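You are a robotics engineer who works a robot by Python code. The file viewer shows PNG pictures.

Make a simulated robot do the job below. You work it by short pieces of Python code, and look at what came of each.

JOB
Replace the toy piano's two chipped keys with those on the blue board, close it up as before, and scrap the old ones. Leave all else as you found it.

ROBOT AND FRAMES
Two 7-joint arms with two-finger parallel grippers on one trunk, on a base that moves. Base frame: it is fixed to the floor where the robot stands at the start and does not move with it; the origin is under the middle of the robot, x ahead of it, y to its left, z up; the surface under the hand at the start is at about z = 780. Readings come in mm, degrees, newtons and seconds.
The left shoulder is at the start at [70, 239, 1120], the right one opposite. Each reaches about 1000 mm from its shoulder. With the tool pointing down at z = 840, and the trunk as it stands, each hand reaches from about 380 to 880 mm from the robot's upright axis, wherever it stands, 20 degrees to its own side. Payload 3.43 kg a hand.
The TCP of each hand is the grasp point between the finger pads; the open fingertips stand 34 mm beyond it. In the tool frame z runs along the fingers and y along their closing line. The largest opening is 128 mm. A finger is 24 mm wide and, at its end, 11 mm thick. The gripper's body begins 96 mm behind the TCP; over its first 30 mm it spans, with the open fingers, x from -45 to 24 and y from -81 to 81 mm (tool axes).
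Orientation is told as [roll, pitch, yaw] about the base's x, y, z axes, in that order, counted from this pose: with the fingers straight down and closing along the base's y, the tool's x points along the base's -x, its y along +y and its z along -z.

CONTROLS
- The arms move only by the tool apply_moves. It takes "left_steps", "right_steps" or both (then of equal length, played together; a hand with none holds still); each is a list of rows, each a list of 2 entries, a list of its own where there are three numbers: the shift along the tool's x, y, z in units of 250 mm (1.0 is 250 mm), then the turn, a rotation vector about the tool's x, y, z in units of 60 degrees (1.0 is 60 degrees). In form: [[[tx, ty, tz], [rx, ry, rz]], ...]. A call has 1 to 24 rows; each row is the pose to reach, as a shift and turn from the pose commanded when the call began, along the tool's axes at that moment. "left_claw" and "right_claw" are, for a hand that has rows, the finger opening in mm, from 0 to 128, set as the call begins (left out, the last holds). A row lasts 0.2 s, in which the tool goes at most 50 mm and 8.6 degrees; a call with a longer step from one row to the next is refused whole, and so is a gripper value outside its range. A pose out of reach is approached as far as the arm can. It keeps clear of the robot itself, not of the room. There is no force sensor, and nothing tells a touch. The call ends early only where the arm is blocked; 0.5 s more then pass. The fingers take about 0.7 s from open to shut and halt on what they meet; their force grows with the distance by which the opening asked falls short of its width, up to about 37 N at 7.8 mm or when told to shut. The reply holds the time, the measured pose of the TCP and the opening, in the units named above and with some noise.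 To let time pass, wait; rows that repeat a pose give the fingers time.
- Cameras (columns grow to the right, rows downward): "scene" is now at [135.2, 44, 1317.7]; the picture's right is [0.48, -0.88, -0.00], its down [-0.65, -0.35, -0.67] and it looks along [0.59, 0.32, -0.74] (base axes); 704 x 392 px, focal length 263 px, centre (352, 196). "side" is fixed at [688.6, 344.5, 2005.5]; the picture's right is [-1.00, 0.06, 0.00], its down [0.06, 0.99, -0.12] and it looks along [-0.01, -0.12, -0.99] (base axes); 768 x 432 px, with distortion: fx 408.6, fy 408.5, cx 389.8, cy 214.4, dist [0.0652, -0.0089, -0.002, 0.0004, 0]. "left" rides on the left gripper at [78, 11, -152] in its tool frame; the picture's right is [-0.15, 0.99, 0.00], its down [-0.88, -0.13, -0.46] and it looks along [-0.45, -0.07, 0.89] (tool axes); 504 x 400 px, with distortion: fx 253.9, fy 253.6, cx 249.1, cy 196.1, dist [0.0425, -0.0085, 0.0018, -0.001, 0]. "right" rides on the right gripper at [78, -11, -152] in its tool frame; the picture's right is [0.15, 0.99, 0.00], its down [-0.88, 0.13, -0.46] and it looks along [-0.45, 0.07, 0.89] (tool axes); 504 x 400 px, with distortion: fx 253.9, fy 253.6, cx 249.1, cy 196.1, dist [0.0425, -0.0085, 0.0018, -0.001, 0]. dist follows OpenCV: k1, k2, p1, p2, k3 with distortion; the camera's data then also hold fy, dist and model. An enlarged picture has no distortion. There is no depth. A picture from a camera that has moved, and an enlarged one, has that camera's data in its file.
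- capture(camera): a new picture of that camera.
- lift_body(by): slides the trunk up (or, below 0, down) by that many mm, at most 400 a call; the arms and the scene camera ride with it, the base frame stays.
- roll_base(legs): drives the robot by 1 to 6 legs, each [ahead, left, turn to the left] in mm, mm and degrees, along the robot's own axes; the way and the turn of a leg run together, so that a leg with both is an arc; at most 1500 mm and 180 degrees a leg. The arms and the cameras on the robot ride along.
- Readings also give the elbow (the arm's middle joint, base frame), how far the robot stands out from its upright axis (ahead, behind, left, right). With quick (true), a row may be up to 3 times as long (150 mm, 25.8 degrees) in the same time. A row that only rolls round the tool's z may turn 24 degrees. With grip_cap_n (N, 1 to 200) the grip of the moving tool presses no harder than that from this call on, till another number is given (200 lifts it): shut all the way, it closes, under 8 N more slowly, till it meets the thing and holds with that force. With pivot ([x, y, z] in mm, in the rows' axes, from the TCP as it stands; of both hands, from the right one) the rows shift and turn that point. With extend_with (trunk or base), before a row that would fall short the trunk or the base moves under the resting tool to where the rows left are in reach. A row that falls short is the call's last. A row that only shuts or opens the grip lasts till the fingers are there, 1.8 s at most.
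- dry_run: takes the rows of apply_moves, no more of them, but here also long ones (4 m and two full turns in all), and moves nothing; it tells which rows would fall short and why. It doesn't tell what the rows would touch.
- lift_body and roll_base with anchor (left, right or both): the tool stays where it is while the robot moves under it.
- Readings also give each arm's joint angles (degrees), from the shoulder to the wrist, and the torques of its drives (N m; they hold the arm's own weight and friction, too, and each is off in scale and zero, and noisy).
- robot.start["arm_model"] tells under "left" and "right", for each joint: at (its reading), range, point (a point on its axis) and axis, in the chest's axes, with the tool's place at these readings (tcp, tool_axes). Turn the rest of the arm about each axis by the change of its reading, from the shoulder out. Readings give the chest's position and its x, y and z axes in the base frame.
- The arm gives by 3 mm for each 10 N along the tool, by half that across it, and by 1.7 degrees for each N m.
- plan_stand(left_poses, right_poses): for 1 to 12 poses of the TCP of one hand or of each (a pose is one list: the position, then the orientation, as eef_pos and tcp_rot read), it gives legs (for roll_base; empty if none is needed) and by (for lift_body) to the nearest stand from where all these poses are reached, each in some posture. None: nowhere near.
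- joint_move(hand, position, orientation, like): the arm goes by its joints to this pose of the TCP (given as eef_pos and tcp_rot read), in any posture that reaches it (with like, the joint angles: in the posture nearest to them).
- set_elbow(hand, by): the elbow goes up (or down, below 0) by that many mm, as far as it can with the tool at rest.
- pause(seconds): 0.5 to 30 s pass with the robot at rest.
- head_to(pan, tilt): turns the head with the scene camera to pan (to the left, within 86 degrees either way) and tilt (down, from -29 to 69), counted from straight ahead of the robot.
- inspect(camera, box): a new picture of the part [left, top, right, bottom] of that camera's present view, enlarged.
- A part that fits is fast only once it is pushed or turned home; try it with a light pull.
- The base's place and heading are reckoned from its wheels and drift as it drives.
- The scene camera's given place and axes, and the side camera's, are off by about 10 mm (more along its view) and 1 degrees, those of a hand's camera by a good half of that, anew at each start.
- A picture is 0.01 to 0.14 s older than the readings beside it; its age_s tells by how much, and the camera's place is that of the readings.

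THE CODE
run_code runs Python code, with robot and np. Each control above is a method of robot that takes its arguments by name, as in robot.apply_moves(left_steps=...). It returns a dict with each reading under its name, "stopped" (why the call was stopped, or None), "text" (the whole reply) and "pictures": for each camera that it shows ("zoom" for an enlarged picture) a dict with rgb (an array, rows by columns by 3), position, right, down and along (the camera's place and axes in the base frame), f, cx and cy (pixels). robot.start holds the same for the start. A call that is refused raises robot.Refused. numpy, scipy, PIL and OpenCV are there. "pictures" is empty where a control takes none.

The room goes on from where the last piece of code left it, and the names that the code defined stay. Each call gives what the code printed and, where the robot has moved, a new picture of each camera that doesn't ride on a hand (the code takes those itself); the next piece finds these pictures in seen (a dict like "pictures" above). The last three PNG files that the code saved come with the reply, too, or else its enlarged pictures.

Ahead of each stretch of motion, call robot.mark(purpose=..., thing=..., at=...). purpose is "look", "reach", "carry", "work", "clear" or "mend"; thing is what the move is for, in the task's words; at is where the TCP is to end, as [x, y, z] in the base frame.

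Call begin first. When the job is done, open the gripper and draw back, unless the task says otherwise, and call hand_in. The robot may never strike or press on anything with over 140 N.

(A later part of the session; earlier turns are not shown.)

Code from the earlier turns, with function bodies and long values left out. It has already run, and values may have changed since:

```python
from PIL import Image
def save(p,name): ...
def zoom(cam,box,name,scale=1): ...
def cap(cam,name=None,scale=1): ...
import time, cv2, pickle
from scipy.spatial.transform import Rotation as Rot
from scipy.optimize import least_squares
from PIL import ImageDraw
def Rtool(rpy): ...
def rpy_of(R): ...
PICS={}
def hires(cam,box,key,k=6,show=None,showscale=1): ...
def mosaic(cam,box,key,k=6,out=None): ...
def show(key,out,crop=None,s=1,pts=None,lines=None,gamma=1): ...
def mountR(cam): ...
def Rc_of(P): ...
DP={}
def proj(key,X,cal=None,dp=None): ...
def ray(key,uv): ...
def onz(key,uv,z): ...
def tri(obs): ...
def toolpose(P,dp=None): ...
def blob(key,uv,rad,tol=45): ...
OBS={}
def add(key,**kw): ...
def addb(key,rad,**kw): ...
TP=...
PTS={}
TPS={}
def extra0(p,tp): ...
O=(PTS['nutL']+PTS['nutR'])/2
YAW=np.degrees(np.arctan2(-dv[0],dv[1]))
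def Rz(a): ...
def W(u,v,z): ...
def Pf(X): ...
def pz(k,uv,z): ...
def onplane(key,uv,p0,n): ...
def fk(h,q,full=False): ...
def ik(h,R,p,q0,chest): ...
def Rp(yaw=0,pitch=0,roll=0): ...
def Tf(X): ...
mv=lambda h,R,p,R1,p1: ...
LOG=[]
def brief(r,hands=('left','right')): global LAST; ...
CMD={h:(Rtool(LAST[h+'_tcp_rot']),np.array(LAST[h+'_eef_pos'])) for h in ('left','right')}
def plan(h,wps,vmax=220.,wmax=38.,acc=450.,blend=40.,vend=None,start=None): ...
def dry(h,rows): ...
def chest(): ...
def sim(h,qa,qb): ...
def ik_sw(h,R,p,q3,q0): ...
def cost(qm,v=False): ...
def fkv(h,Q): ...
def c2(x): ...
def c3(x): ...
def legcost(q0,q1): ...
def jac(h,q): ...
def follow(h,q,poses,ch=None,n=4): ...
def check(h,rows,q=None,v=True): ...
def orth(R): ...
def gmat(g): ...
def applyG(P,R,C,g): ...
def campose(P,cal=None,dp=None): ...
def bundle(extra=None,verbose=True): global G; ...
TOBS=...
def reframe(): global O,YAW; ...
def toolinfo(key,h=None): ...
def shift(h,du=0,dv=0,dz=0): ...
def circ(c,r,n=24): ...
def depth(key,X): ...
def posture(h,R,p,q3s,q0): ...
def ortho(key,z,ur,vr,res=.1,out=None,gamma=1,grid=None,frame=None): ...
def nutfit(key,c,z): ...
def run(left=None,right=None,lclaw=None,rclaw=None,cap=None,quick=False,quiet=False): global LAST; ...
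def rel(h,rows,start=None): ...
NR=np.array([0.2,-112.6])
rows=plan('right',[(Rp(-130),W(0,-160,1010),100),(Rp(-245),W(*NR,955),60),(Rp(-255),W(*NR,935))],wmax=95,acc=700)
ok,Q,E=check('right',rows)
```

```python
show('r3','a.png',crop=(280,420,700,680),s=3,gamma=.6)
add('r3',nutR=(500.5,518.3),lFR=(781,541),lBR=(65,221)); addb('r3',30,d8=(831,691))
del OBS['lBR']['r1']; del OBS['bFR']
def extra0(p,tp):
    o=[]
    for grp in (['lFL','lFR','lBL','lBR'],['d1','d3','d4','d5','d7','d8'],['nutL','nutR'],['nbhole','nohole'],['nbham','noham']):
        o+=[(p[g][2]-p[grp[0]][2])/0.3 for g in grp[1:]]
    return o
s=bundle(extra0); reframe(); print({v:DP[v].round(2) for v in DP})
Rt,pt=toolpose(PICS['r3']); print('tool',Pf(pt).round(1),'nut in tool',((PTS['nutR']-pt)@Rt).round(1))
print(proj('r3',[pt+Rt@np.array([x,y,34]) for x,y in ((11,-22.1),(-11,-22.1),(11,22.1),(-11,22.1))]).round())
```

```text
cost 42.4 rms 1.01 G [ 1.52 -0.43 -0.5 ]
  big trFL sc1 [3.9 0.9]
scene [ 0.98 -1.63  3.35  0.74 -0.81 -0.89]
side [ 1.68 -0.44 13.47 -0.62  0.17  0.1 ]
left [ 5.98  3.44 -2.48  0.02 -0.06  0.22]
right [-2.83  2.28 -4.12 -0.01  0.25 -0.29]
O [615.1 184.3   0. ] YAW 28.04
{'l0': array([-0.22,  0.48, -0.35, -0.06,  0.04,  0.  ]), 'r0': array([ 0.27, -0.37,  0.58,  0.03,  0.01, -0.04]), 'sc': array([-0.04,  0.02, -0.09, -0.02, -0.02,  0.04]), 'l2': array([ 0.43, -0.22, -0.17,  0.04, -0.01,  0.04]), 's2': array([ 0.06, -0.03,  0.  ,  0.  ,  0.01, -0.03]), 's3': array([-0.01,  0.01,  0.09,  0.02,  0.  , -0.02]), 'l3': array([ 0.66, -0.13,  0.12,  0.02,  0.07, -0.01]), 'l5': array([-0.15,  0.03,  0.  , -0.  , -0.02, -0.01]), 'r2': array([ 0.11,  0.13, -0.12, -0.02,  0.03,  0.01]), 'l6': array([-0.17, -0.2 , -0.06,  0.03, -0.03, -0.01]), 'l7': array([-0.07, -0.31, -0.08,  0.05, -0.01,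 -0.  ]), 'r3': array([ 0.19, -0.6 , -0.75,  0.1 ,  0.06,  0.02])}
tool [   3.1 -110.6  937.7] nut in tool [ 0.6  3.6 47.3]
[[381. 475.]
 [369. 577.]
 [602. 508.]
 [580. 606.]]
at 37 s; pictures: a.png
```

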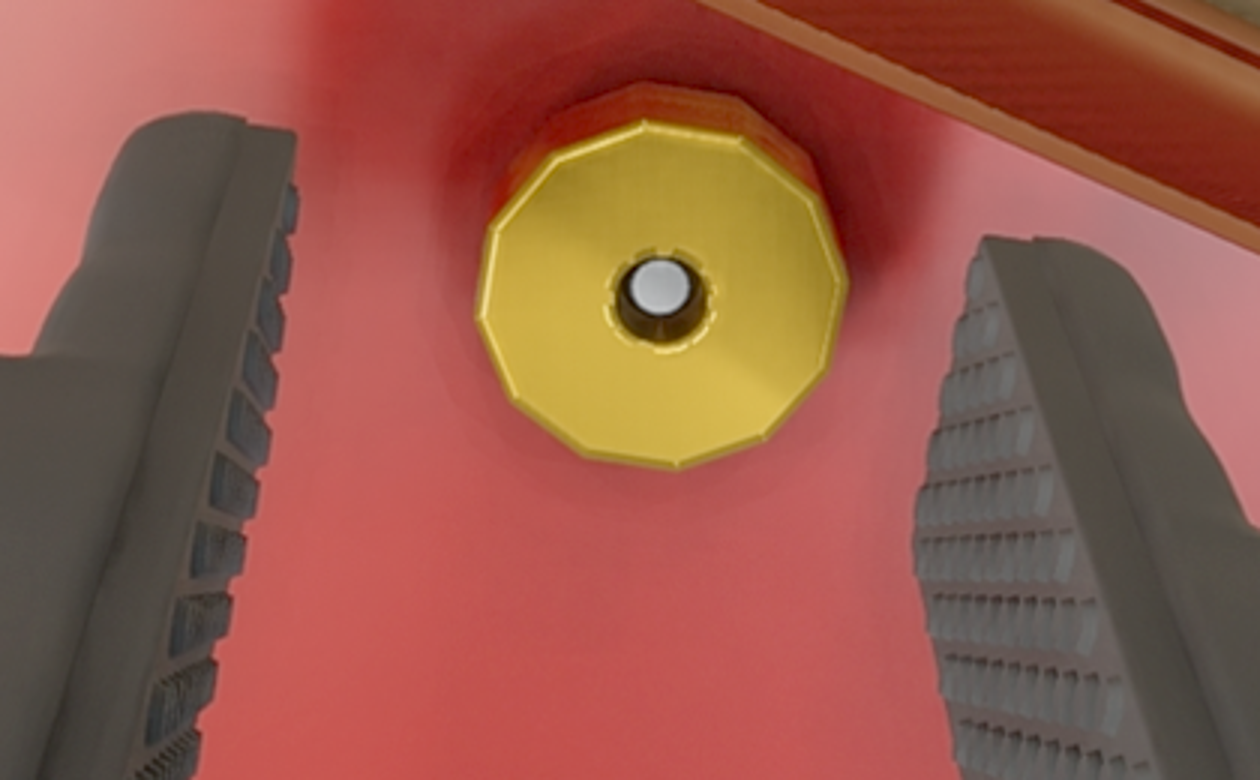

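```python
for n in TP:
    h,p,sg=TP[n]; TP[n]=(h,(np.sign(p[0])*11.6,np.sign(p[1])*65,34),(0.8,1.2,.7))
TOBS+=[('rA','r3',(378.5,463.5),'r3',44.2),('rC','r3',(607.5,499),'r3',44.2)]
def extra1(p,tp):
    o=extra0(p,tp)
    for a in 'ABCD': o+=list((tp['l'+a]-tp['r'+a])/0.2)
    for h in 'lr':
        o+=list((tp[h+'A']-tp[h+'C']*[1,-1,1])/0.15)+list((tp[h+'B']-tp[h+'D']*[1,-1,1])/0.15)+list((tp[h+'A']-tp[h+'B']*[-1,1,1])/np.array([.5,.7,.7]))
    return o
s=bundle(extra1); reframe(); print({n:TPS[n].round(1) for n in TPS})
Rt,pt=toolpose(PICS['r3']); print('tool',Pf(pt).round(1),'nut in tool',((PTS['nutR']-pt)@Rt).round(1),Pf(PTS['nutR']).round(1),Pf(PTS['lFR']).round(1),'cmd',Pf(CMD['right'][1]).round(1),'read',Pf(LAST['right_eef_pos']).round(1))
print(nutfit('r3',NR,PTS['nutR'][2]))
```

```text
cost 43.4 rms 1.08 G [ 1.16 -0.71 -0.47]
  big trFL sc1 [4.2 1. ]
  big rB sc1 [0.4 3.9]
  big lD l2 [0.8 4. ]
scene [ 1.3  -1.7   1.32  0.75 -0.83 -0.95]
side [ 2.04  0.07 10.77 -0.58  0.15  0.05]
left [ 5.96  3.84 -4.25  0.02 -0.04  0.19]
right [-2.93  4.18 -5.78  0.11  0.23 -0.43]
O [614.5 184.2   0. ] YAW 28.13
{'rA': array([ 11.6, -65. ,  34.1]), 'rB': array([-11.5, -64.9,  34. ]), 'rC': array([11.6, 65. , 34.1]), 'rD': array([-11.4,  64.9,  34. ]), 'lA': array([ 11.6, -65. ,  34. ]), 'lB': array([-11.5, -64.9,  34. ]), 'lC': array([11.6, 65.1, 34. ]), 'lD': array([-11.4,  64.9,  34. ])}
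tool [   3.3 -111.5  937.2] nut in tool [-0.1  3.6 45.8] [  -0.1 -112.5  891.5] [ -64.3 -129.7  877.2] cmd [   2.6 -113.9  935. ] read [   3.7 -112.9  935.9]
[  -0.07 -112.23   25.48   15.06]
at 37 s; pictures: none, as the robot has not moved
```

```python
NUTZ=PTS['nutR'][2]
def nut_in_tool(key,guess,z=None,D=25.55):
    """nut's top centre in the tool frame, depth from its known size"""
    z=NUTZ if z is None else z
    f=nutfit(key,guess,z); X=W(f[0],f[1],z); C=campose(PICS[key])[1]; X=C+(X-C)*D/f[2]
    Rt,pt=toolpose(PICS[key]); return (X-pt)@Rt,f
t=(PTS['nutR']-pt)@Rt
p1=CMD['right'][1]+CMD['right'][0]@(t-[0,0,23.5])
r=run(right=plan('right',[(CMD['right'][0],p1+[0,0,10],6),(CMD['right'][0],p1)],vmax=60),rclaw=36)
mosaic('right',[200,130,320,230],'r4',k=6); toolinfo('r4'); show('r4','a.png',s=1.5,gamma=.7)
print(nut_in_tool('r4',NR))
```

```text
t 37.6 stopped None base [66.0, -36.5, 20.5] chest [73.3, -33.9, 1317.7] out [836.0, 299.0, 553.0, 465.0]
  right uvz [  -1.2 -112.1  915.1] rpy [ -0.1   0.1 105. ] gap 35.9 q [  70.   26.  -87.   94. -108.   86.  136.] elbow(bench) [-141. -414. 1185.]
   read-cmd [-0.4  2.6  2.4] [-0.07 -0.12 -0.1 ] tq [27.09, 0.48, 9.02, 2.58, -0.07, -0.09, 0.1]
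tool by cam [  -0.8 -111.   916. ] [ -0.02   0.23 104.95] read [  -1.2 -112.1  915.1] cmd [  -0.8 -114.7  912.7]
(array([-0.23316639,  0.12076731, 25.97414284]), array([  -0.64, -111.4 ,   25.35,   15.14]))
at 38 s; pictures: scene, side, a.png
```

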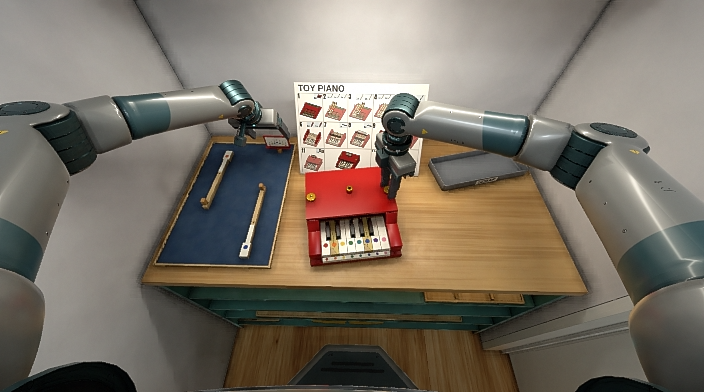

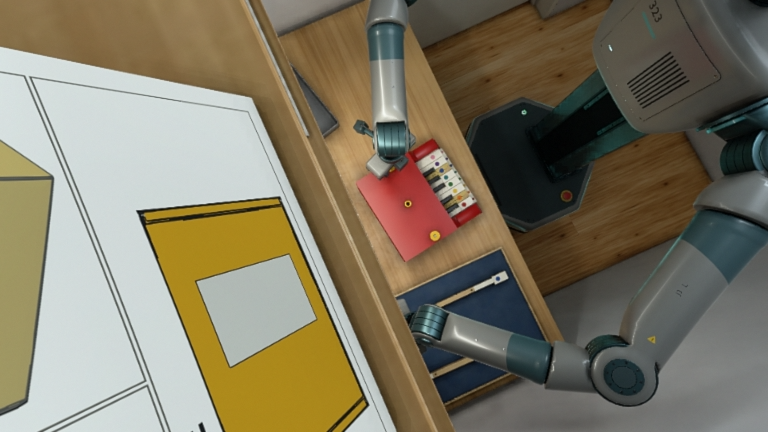

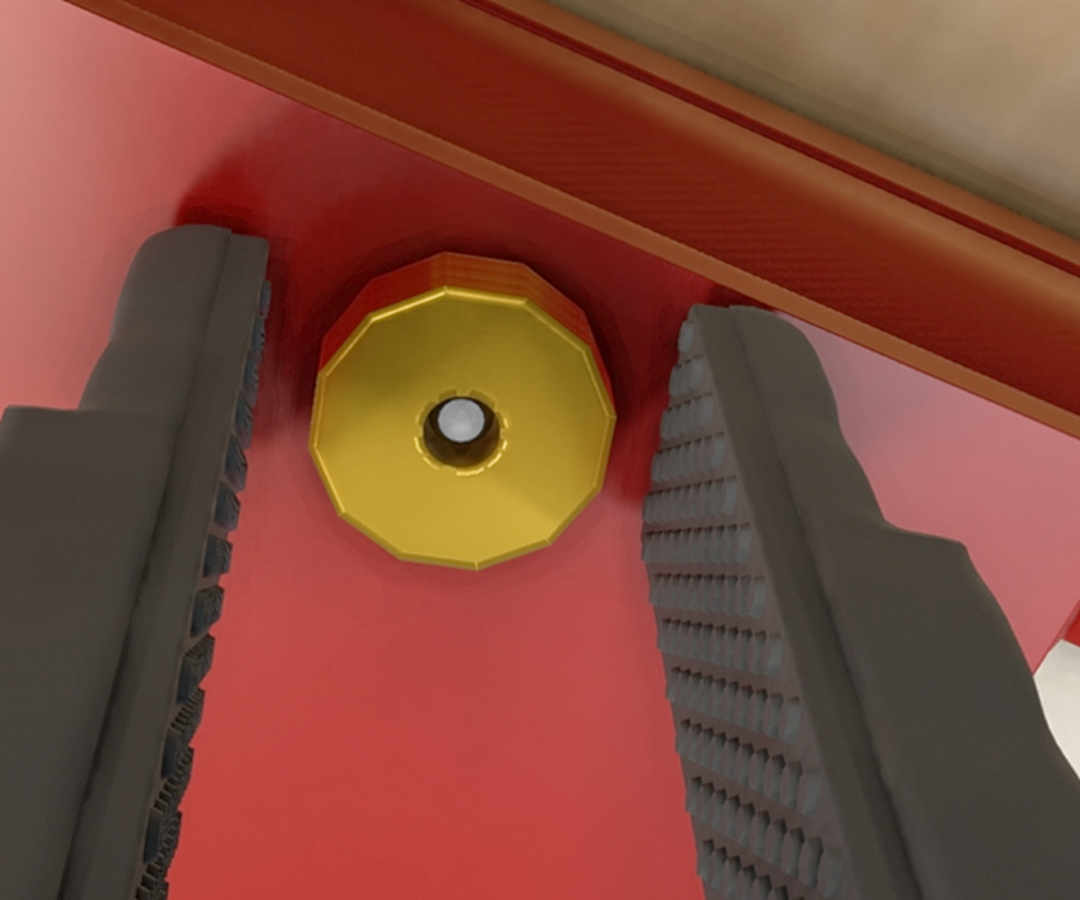

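```python
def spin(h,deg,dz=0,step=21.,ease=True):
    R,p=CMD[h]; n=int(np.ceil(abs(deg)/step))+(1 if ease else 0)
    w=np.ones(n); 
    if ease and n>2: w[0]=w[-1]=.5
    s=np.cumsum(w)/w.sum()
    return [(Rz(deg*x)@R,p+np.array([0,0,dz*x])) for x in s]
robot.mark(purpose='work',thing='right lid nut',at=CMD['right'][1].round().tolist())
r=run(right=[CMD['right']],rclaw=0,cap=20)
mosaic('right',[200,130,320,230],'r5',k=6); toolinfo('r5'); print(nut_in_tool('r5',NR))
r=run(right=spin('right',90,step=15))
mosaic('right',[200,130,320,230],'r6',k=6); toolinfo('r6'); print(nut_in_tool('r6',NR)); show('r6','a.png',s=1.5,gamma=.7)
mosaic('right',[60,0,440,260],'r6w',k=3,out='b.png'); PICS['r6w']['view']='r6'
def piano_check():
    mosaic('side',[420,140,475,225],'chk'); PICS['chk']['view']='sd'
    out=[]
    for n in ('d1','d3','d4','d5','d7','d8'):
        try:
            q=proj('chk',PTS[n]); out.append((Pf(onz('chk',blob('chk',q,20),PTS[n][2]))-Pf(PTS[n]))[:2].round(1).tolist())
        except Exception as e: out.append(None)
    print('key dots moved',out)
piano_check()
```

```text
t 38.6 stopped None base [66.0, -36.5, 20.5] chest [73.2, -33.9, 1317.6] out [836.0, 299.0, 553.0, 464.0]
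  right uvz [  -1.3 -111.7  915. ] rpy [  0.1   0.2 105.3] gap 25.0 q [  70.   26.  -87.   94. -108.   86.  136.] elbow(bench) [-142. -414. 1184.]
   read-cmd [-0.5  3.   2.3] [-0.22  0.04  0.2 ] tq [27.57, 1.95, 9.49, 1.81, -0.13, 0.04, 0.19]
tool by cam [  -1.  -110.7  916.5] [  0.08   0.11 105.25] read [  -1.3 -111.7  915. ] cmd [  -0.8 -114.7  912.7]
(array([ 0.17766275, -0.17428842, 25.64690943]), array([  -0.7 , -111.11,   25.46,   15.75]))
t 40.6 stopped None base [66.0, -36.5, 20.5] chest [73.9, -33.9, 1321.5] out [836.0, 299.0, 552.0, 466.0]
  right uvz [  -1.6 -112.4  915.1] rpy [   0.1   -0.1 -164.4] gap 24.5 q [  76.   26.  -95.   94. -104.   80.   47.] elbow(bench) [-133. -412. 1218.]
   read-cmd [-0.7  2.3  2.4] [-0.12  0.07  0.5 ] tq [26.08, 1.71, 7.74, 2.16, 0.39, 0.43, 0.04]
tool by cam [  -1.  -111.6  915.2] [   0.08   -0.14 -164.49] read [  -1.6 -112.4  915.1] cmd [  -0.8 -114.7  912.7]
(array([8.34975114, 0.36995332, 4.82355227]), array([  -0.03, -113.43,   28.5 ,   21.4 ]))
key dots moved [[0.0, 0.1], [-0.1, -0.1], [-0.1, -0.0], [-0.1, -0.0], [-0.1, -0.0], [-0.1, -0.0]]
at 41 s; pictures: scene, side, a.png, b.png
```

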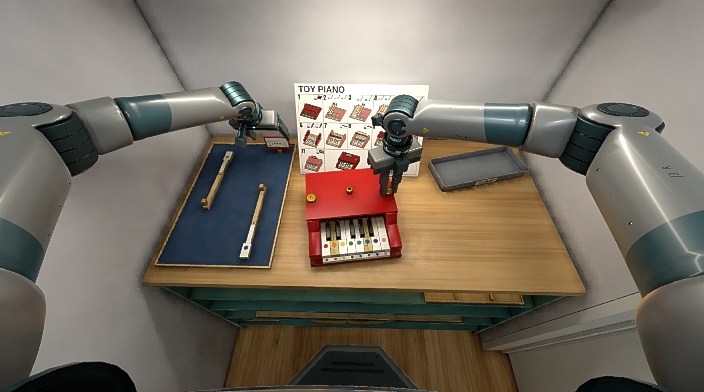

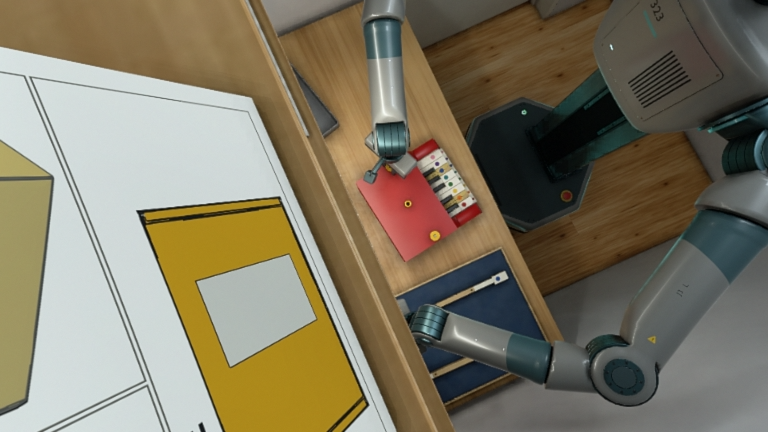

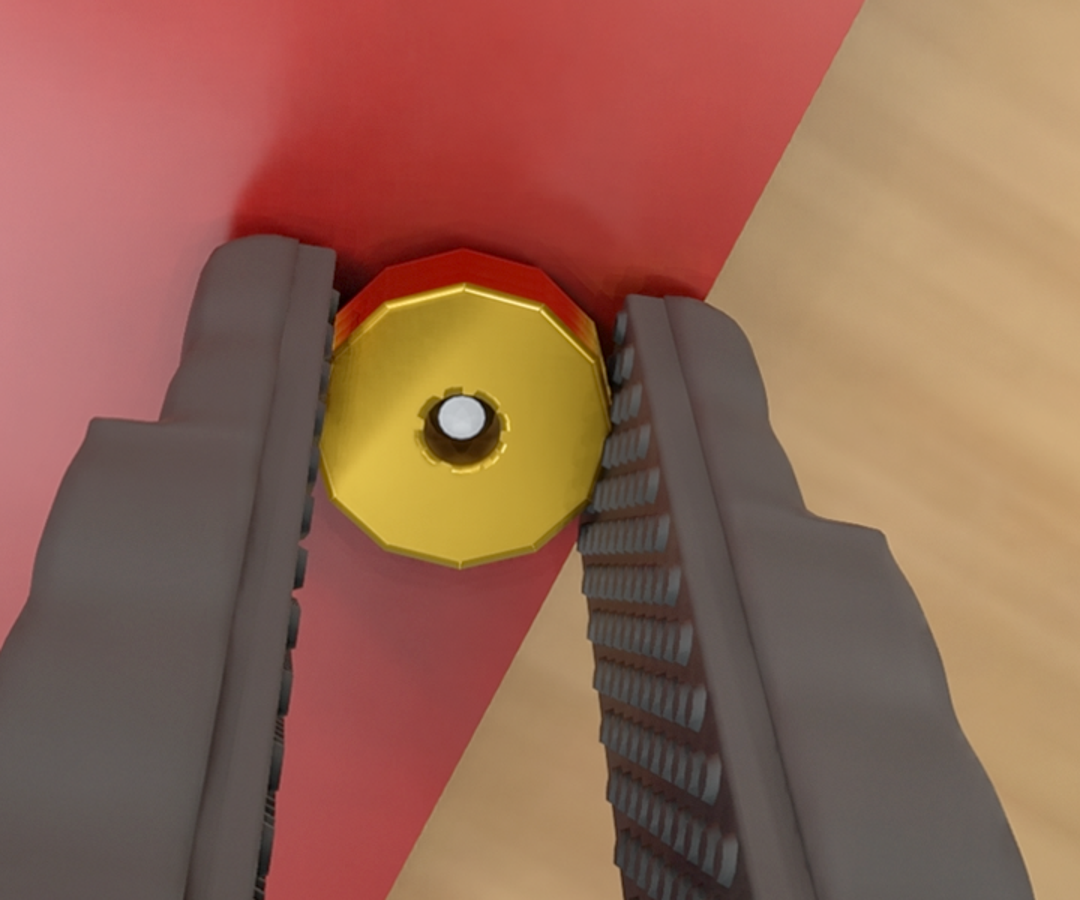

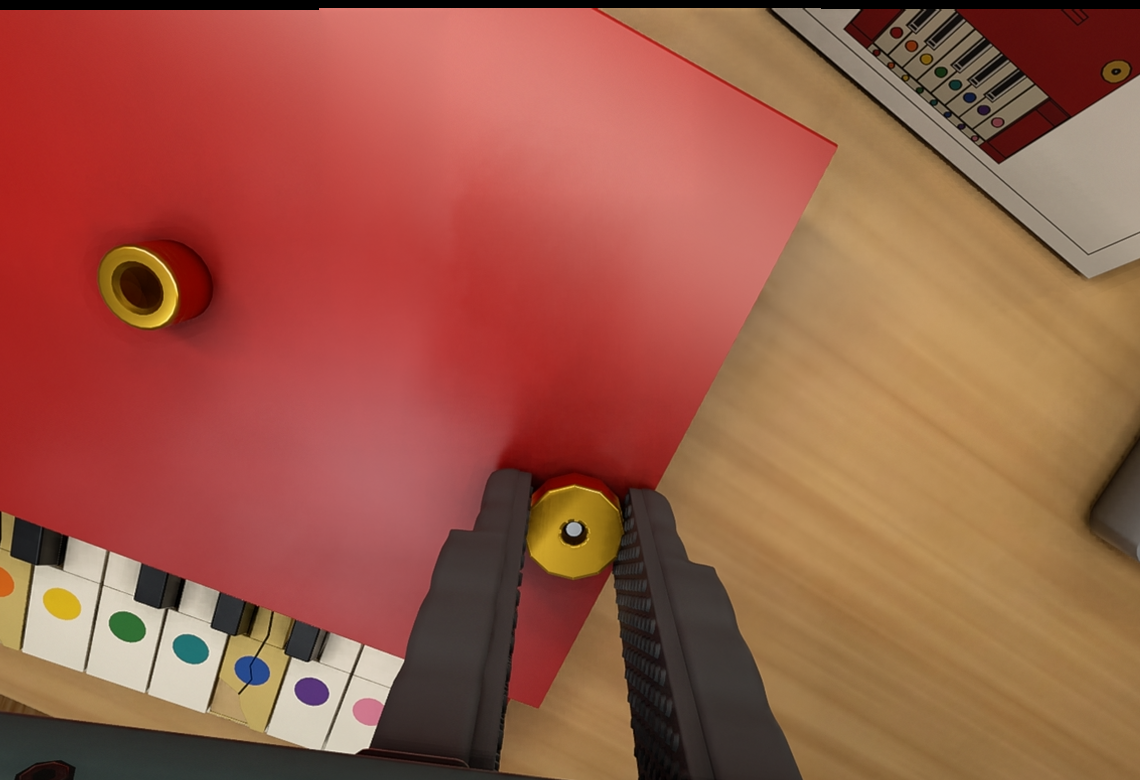

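```python
def strip(keys,crop,s,out,gamma=1):
    ims=[]
    for k in keys:
        a=PICS[k]['rgb']; a=(255*(a/255.)**gamma).astype(np.uint8); im=Image.fromarray(a).crop(crop); ims.append(np.asarray(im.resize((int(im.width*s),int(im.height*s)),Image.BICUBIC)))
    Image.fromarray(np.hstack(ims)).save(out)
strip(['r4','r5','r6'],(268,246,348,326),6,'a.png')
def stud(key):
    a=PICS[key]['rgb'][240:330,265:350].astype(float); m=((a[...,2]>110)&(a[...,2]>0.85*a[...,0])).astype(np.uint8)
    n,lab,st,ce=cv2.connectedComponentsWithStats(m); k=1+st[1:,4].argmax(); return (ce[k]+[265,240]).round(2),st[k,4]
for k in ('r4','r5','r6'): print(k,stud(k))
```

```text
r4 (array([307.09, 280.21]), np.int32(583))
r5 (array([307.83, 283.49]), np.int32(123))
r6 (array([307.34, 277.81]), np.int32(658))
at 41 s; pictures: a.png
```

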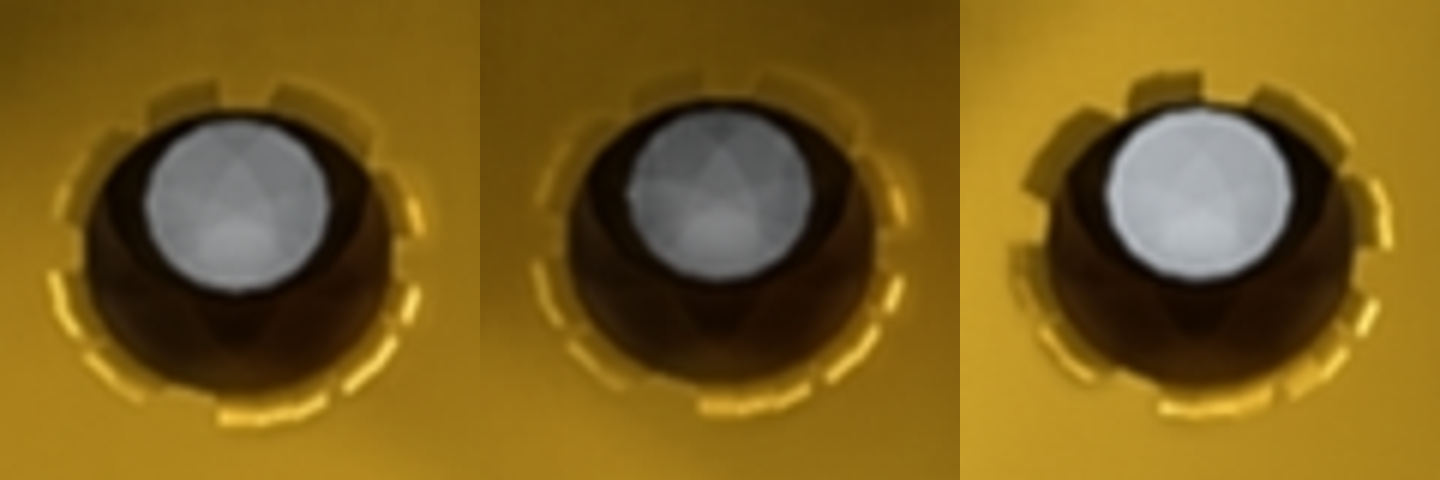

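```python
rows=spin('right',200,dz=0.8); print(check('right',rows)[0])
r=run(right=rows)
mosaic('right',[200,130,320,230],'r7',k=6); toolinfo('r7'); show('r7','b.png',s=1.5,gamma=.7)
mosaic('right',[60,0,440,260],'r7w',k=3,out='c.png'); PICS['r7w']['view']='r7'
strip(['r5','r6','r7'],(268,246,348,326),6,'a.png'); piano_check()
```

```text
right 11 rows; end q [  83.   24. -107.   93.  -97.   70. -152.] margins [87. 47. 40. 51. 60. 36. 20.] elbow b -411.0 -403.0 zmin 1220.0 end elbow [-117. -403. 1266.]
True
t 43.3 stopped None base [66.0, -36.4, 20.5] chest [74.5, -33.9, 1319.9] out [837.0, 299.0, 553.0, 465.0]
  right uvz [  -0.9 -112.2  915.6] rpy [ 0.2 -0.1 35.3] gap 24.5 q [  84.   24. -107.   94.  -98.   71. -151.] elbow(bench) [-118. -404. 1269.]
   read-cmd [-0.1  2.5  2.1] [0.22 0.03 0.2 ] tq [27.14, 2.44, 6.51, 1.35, 0.53, 1.72, 0.02]
tool by cam [   0.5 -111.8  916.3] [ 0.07 -0.45 35.18] read [  -0.9 -112.2  915.6] cmd [  -0.8 -114.7  913.5]
key dots moved [[0.0, 0.1], [-0.1, -0.1], [-0.1, -0.0], [-0.1, -0.0], [-0.1, -0.0], [-0.1, -0.0]]
at 43 s; pictures: scene, side, b.png, c.png, a.png
```

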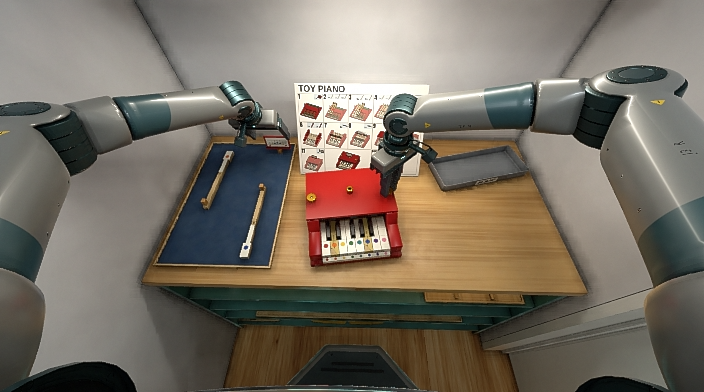

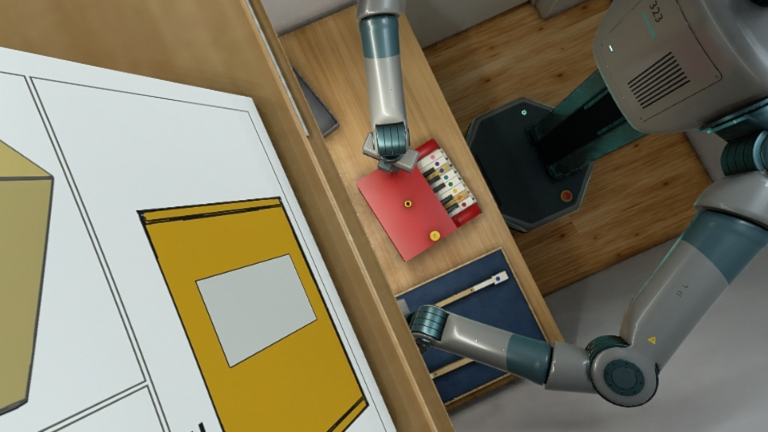

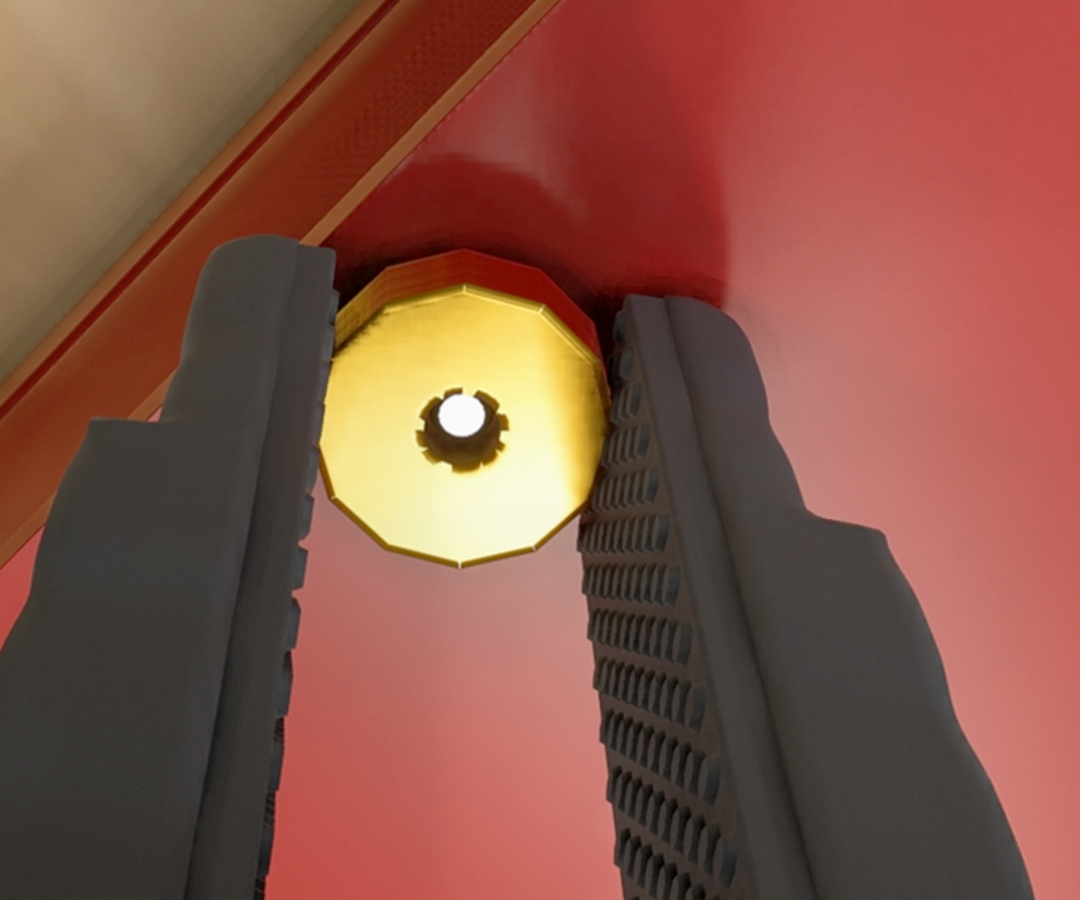

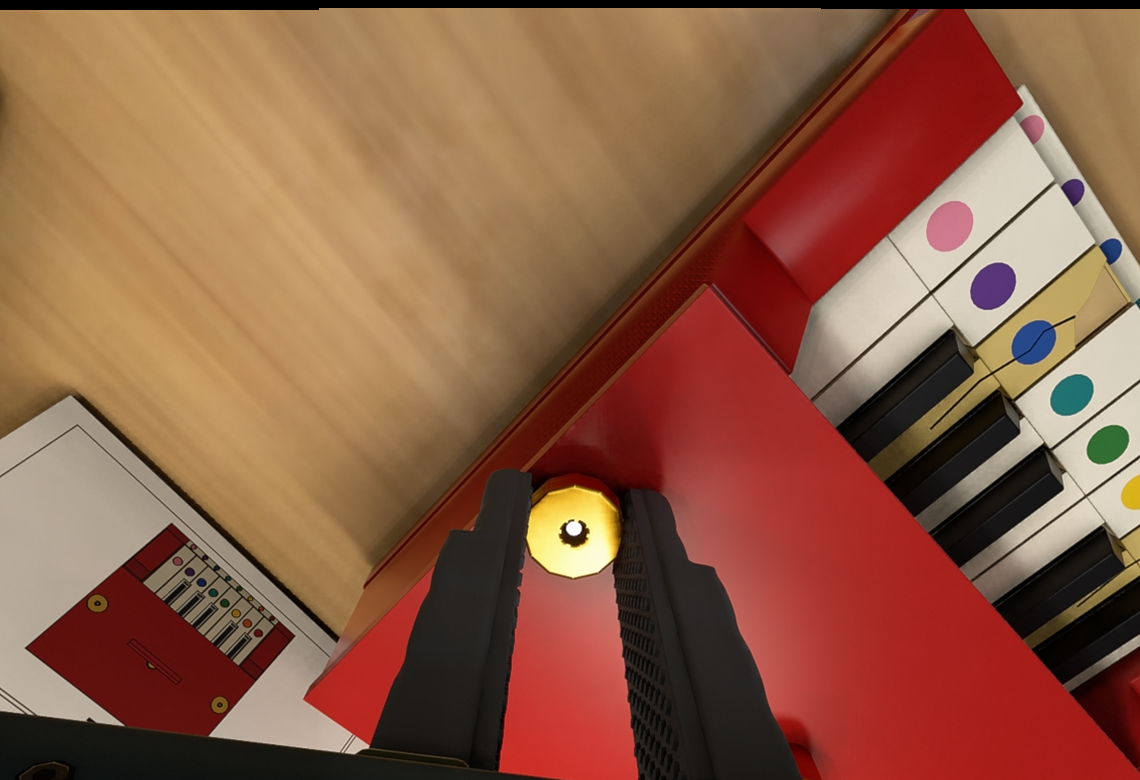

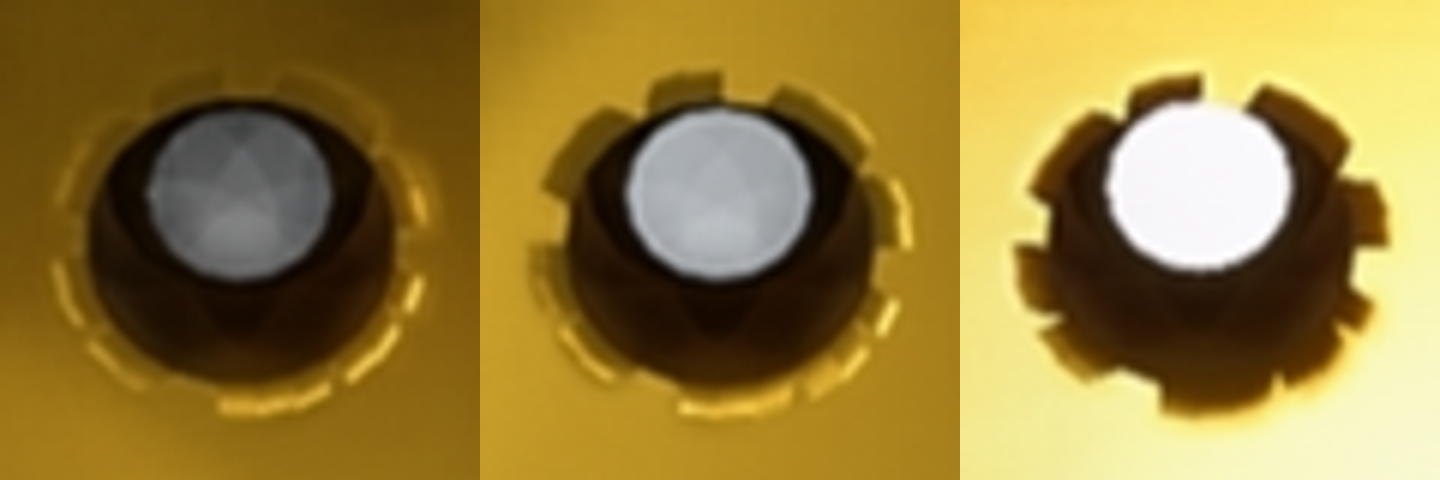

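```python
r=run(right=[(CMD['right'][0],shift('right',dz=2))])
mosaic('right',[235,160,275,195],'r8',k=6); toolinfo('r8')
def studpic(key): return Image.fromarray(PICS[key]['rgb']).crop((58,66,138,146)).resize((480,480),Image.BICUBIC)
Image.fromarray(np.hstack([np.asarray(Image.fromarray(PICS['r7']['rgb']).crop((268,246,348,326)).resize((480,480),Image.BICUBIC)),np.asarray(studpic('r8'))])).save('a.png'); piano_check()
```

```text
t 43.6 stopped None base [66.0, -36.5, 20.5] chest [74.7, -33.7, 1319.8] out [837.0, 299.0, 553.0, 465.0]
  right uvz [  -0.9 -112.2  915.6] rpy [ 0.1 -0.3 35.4] gap 24.5 q [  84.   24. -107.   94.  -98.   71. -151.] elbow(bench) [-118. -404. 1269.]
   read-cmd [-0.1  2.5  0.1] [ 0.25 -0.19  0.3 ] tq [28.32, 3.12, 7.3, 1.68, 0.58, 1.93, 0.16]
tool by cam [   0.5 -111.9  916.2] [ 0.06 -0.45 35.26] read [  -0.9 -112.2  915.6] cmd [  -0.8 -114.7  915.5]
key dots moved [[0.0, 0.1], [-0.1, -0.1], [-0.1, -0.0], [-0.1, -0.0], [-0.1, -0.0], [-0.1, -0.0]]
at 44 s; pictures: scene, side, a.png
```

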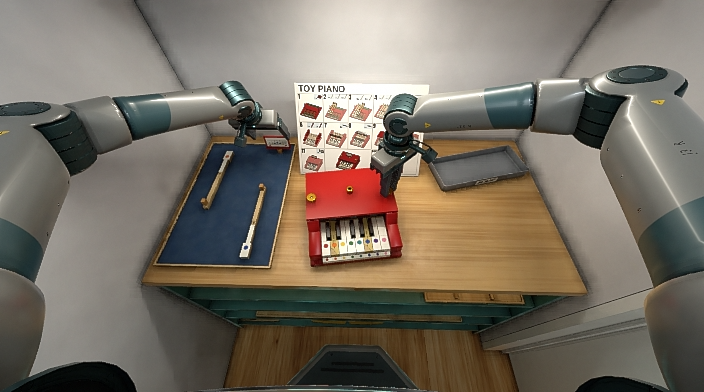

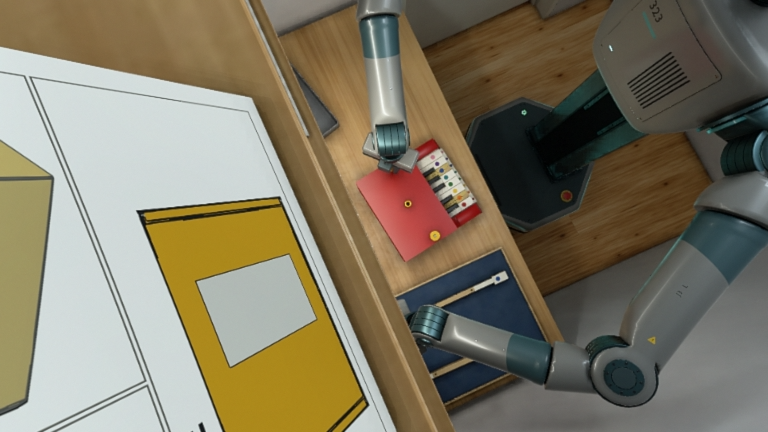

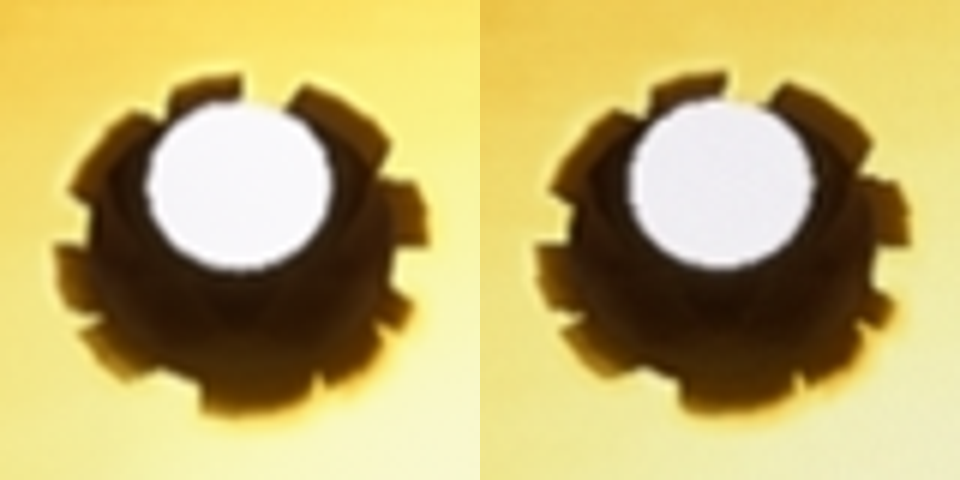

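```python
def studshot(key):
    mosaic('right',[235,160,275,195],key,k=6); return np.asarray(studpic(key))
def stroke(back,fwd,dz_back,dz_fwd,cap=20,gap=34):
    R,p=CMD['right']; rows=[(R,p)]+spin('right',back,dz=dz_back); assert check('right',rows,v=False)[0]
    run(right=rows,rclaw=gap,quiet=True)
    run(right=[CMD['right']],rclaw=0,cap=cap,quiet=True); a=studshot('s_a'); print('gap',LAST['right_finger_gap'],'q7',LAST['right_joint angles'][6])
    rows=spin('right',fwd,dz=dz_fwd); assert check('right',rows,v=False)[0]
    run(right=rows); b=studshot('s_b'); return a,b
a,b=stroke(-307,312,-1.3,2.5)
Image.fromarray(np.hstack([np.asarray(studpic('r8')),a,b])).save('a.png'); piano_check(); toolinfo('s_b')
```

```text
gap 25.3 q7 151.9
t 52.5 stopped None base [66.0, -36.5, 20.5] chest [75.6, -34.6, 1320.5] out [837.0, 299.0, 553.0, 465.0]
  right uvz [  -1.9 -112.8  916.3] rpy [ 0.1  0.  40.1] gap 24.6 q [  84.   24. -107.   94.  -97.   71. -156.] elbow(bench) [-120. -405. 1269.]
   read-cmd [-1.1  1.9 -0.4] [0.08 0.06 0.  ] tq [31.42, 0.81, 10.65, 0.35, 0.04, 0.43, 0.08]
key dots moved [[-0.0, 0.1], [-0.1, -0.1], [-0.1, -0.0], [-0.1, 0.0], [-0.2, 0.0], [-0.2, -0.0]]
tool by cam [   1.  -112.5  917.3] [ 0.06 -0.04 40.13] read [  -1.9 -112.8  916.3] cmd [  -0.8 -114.7  916.7]
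at 53 s; pictures: scene, side, a.png
```

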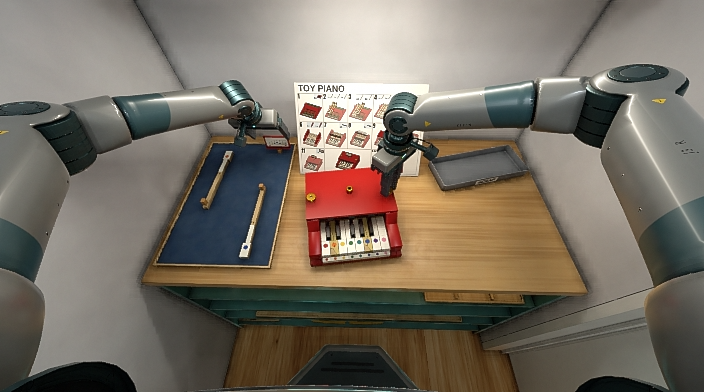

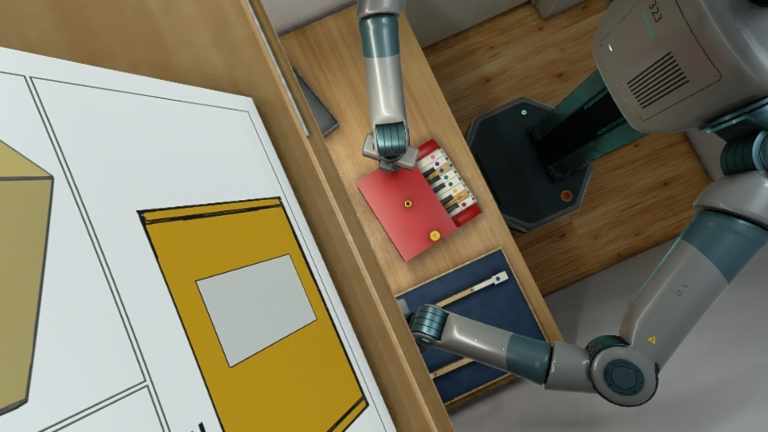

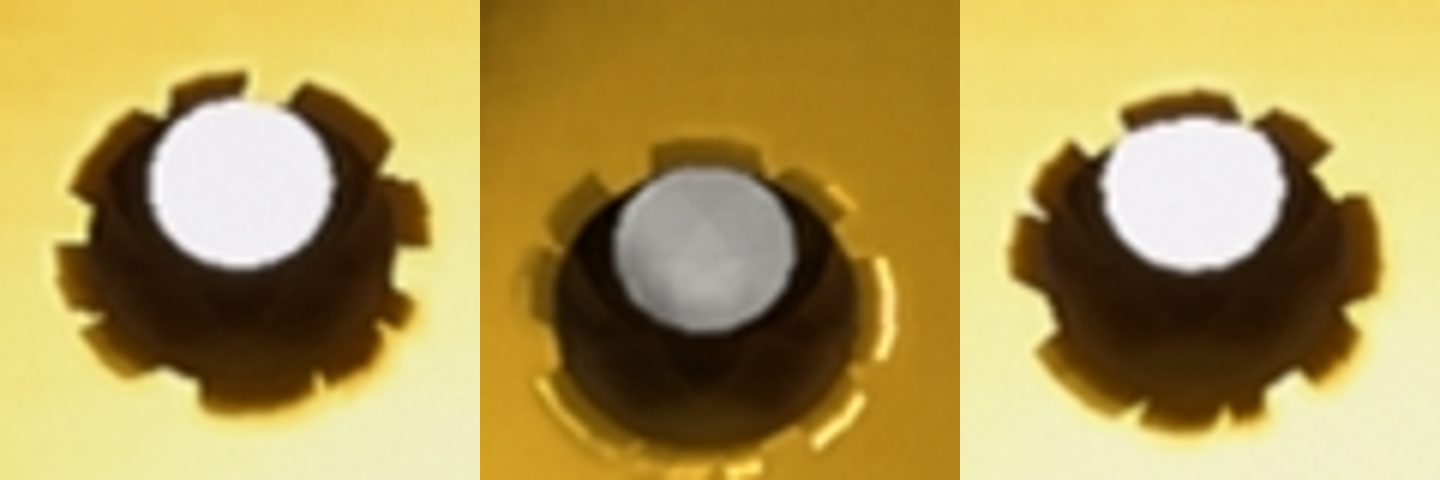

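```python
a,b=stroke(-312,312,-2.0,2.8)
Image.fromarray(np.hstack([a,b])).save('a.png'); piano_check(); toolinfo('s_b')
```

```text
gap 25.0 q7 152.2
t 61.4 stopped None base [66.0, -36.5, 20.5] chest [73.7, -33.5, 1322.6] out [836.0, 299.0, 553.0, 466.0]
  right uvz [  -1.  -114.5  917. ] rpy [ 0.2  0.  40.2] gap 24.6 q [  84.   24. -107.   94.  -98.   71. -156.] elbow(bench) [-117. -409. 1271.]
   read-cmd [-0.2  0.2 -0.5] [0.15 0.13 0.1 ] tq [30.19, 2.43, 9.37, -0.2, -0.42, 0.57, 0.04]
key dots moved [[-0.0, 0.1], [-0.1, -0.1], [-0.1, -0.0], [-0.1, -0.0], [-0.2, 0.0], [-0.2, -0.0]]
tool by cam [  -0.4 -112.5  918.6] [ 0.18 -0.1  40.21] read [  -1.  -114.5  917. ] cmd [  -0.8 -114.7  917.5]
at 61 s; pictures: scene, side, a.png
```

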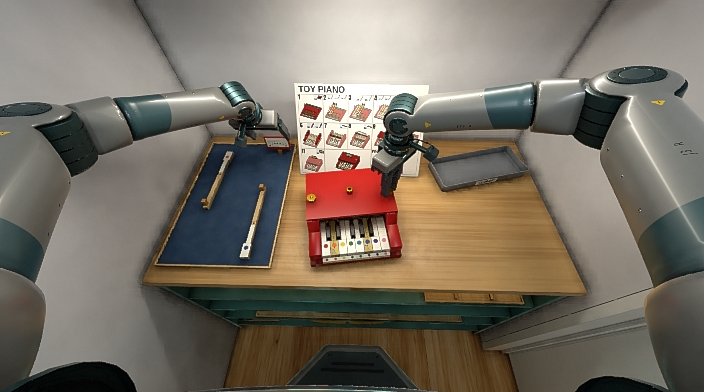

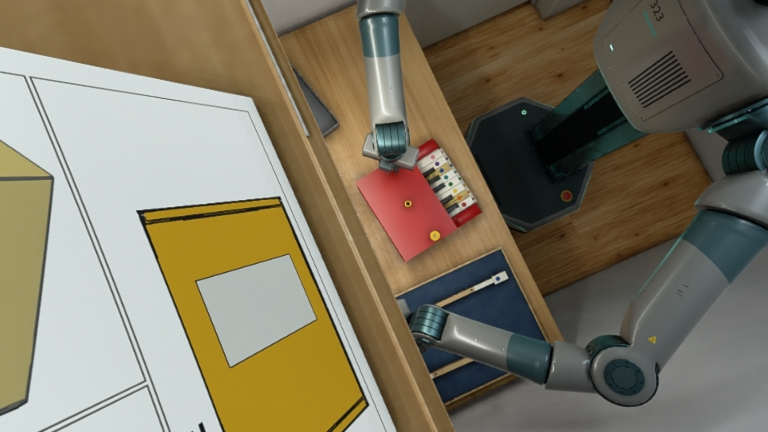

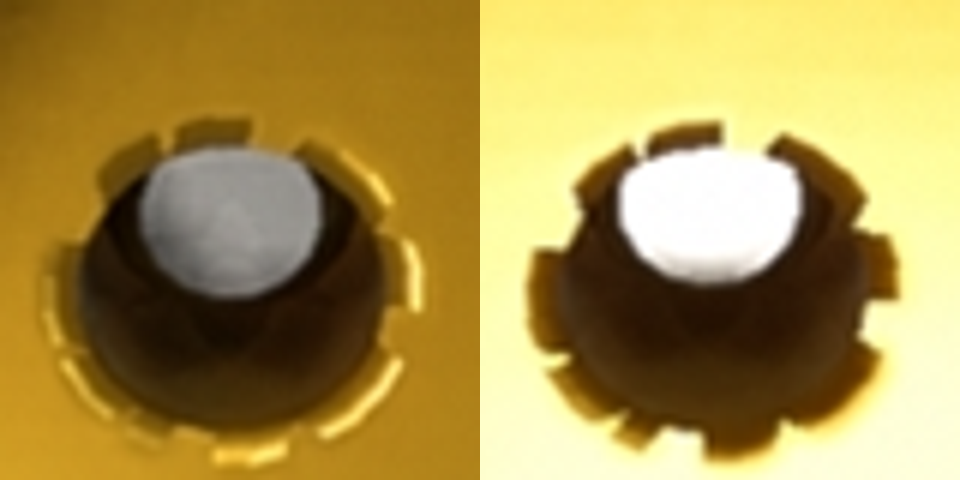

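```python
a,b=stroke(-312,312,-2.0,2.87)
Image.fromarray(np.hstack([a,b])).save('a.png'); piano_check(); toolinfo('s_b')
```

```text
gap 24.6 q7 152.8
t 70.3 stopped None base [66.0, -36.5, 20.5] chest [73.9, -33.4, 1319.2] out [837.0, 299.0, 553.0, 465.0]
  right uvz [  -0.5 -113.2  918.8] rpy [ 0.   0.1 40.5] gap 24.2 q [  84.   24. -107.   95.  -97.   71. -156.] elbow(bench) [-117. -406. 1267.]
   read-cmd [0.3 1.5 0.4] [-0.06  0.08  0.4 ] tq [28.65, 1.51, 8.84, 2.32, 0.63, 0.5, 0.1]
key dots moved [[-0.0, 0.1], [-0.1, -0.1], [-0.1, -0.0], [-0.2, 0.0], [-0.2, 0.1], [-0.3, 0.0]]
tool by cam [   1.  -111.3  920.3] [-0.05 -0.08 40.34] read [  -0.5 -113.2  918.8] cmd [  -0.8 -114.7  918.4]
at 70 s; pictures: scene, side, a.png
```

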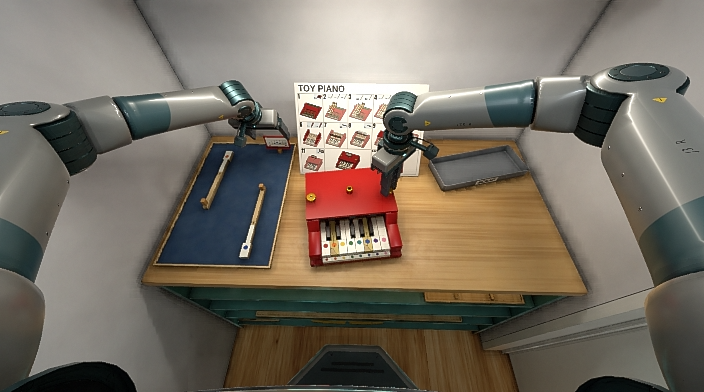

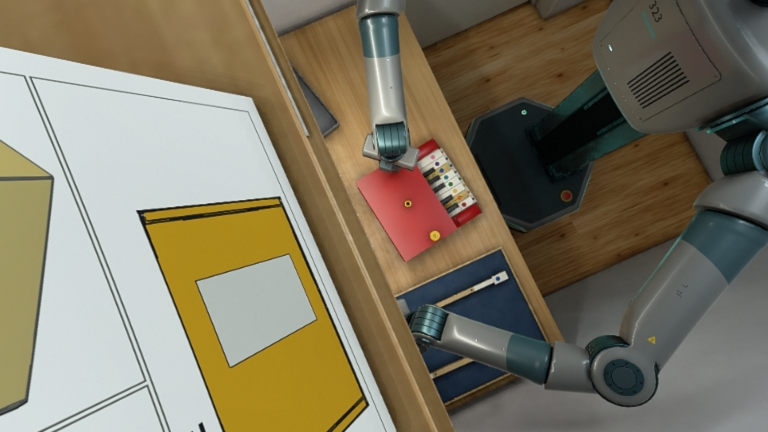

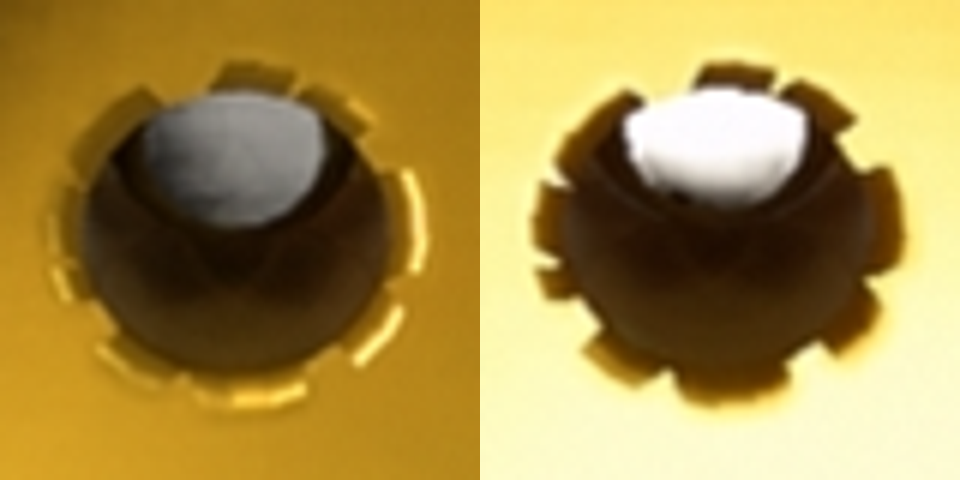

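```python
r=run(right=plan('right',[(CMD['right'][0],shift('right',dz=3))],vmax=10))
c_=studshot('s_c'); Image.fromarray(np.hstack([b,c_])).save('a.png'); piano_check(); toolinfo('s_c')
mosaic('scene',[370,165,410,205],'tmp'); show('tmp','b.png',s=3)
```

```text
t 70.8 stopped None base [66.0, -36.5, 20.5] chest [74.7, -33.4, 1318.9] out [837.0, 299.0, 553.0, 465.0]
  right uvz [  -0.5 -113.3  918.8] rpy [ 0.  -0.1 40.6] gap 24.2 q [  84.   24. -107.   95.  -97.   71. -156.] elbow(bench) [-120. -402. 1271.]
   read-cmd [ 0.4  1.4 -2.6] [ 0.06 -0.08  0.5 ] tq [30.97, 1.47, 10.72, 1.99, 0.75, 0.88, 0.13]
key dots moved [[-0.0, 0.1], [-0.1, -0.1], [-0.1, -0.0], [-0.2, 0.0], [-0.2, 0.1], [-0.3, 0.0]]
tool by cam [  -0.  -111.2  919.7] [ 0.02 -0.12 40.5 ] read [  -0.5 -113.3  918.8] cmd [  -0.8 -114.7  921.4]
at 71 s; pictures: scene, side, a.png, b.png
```

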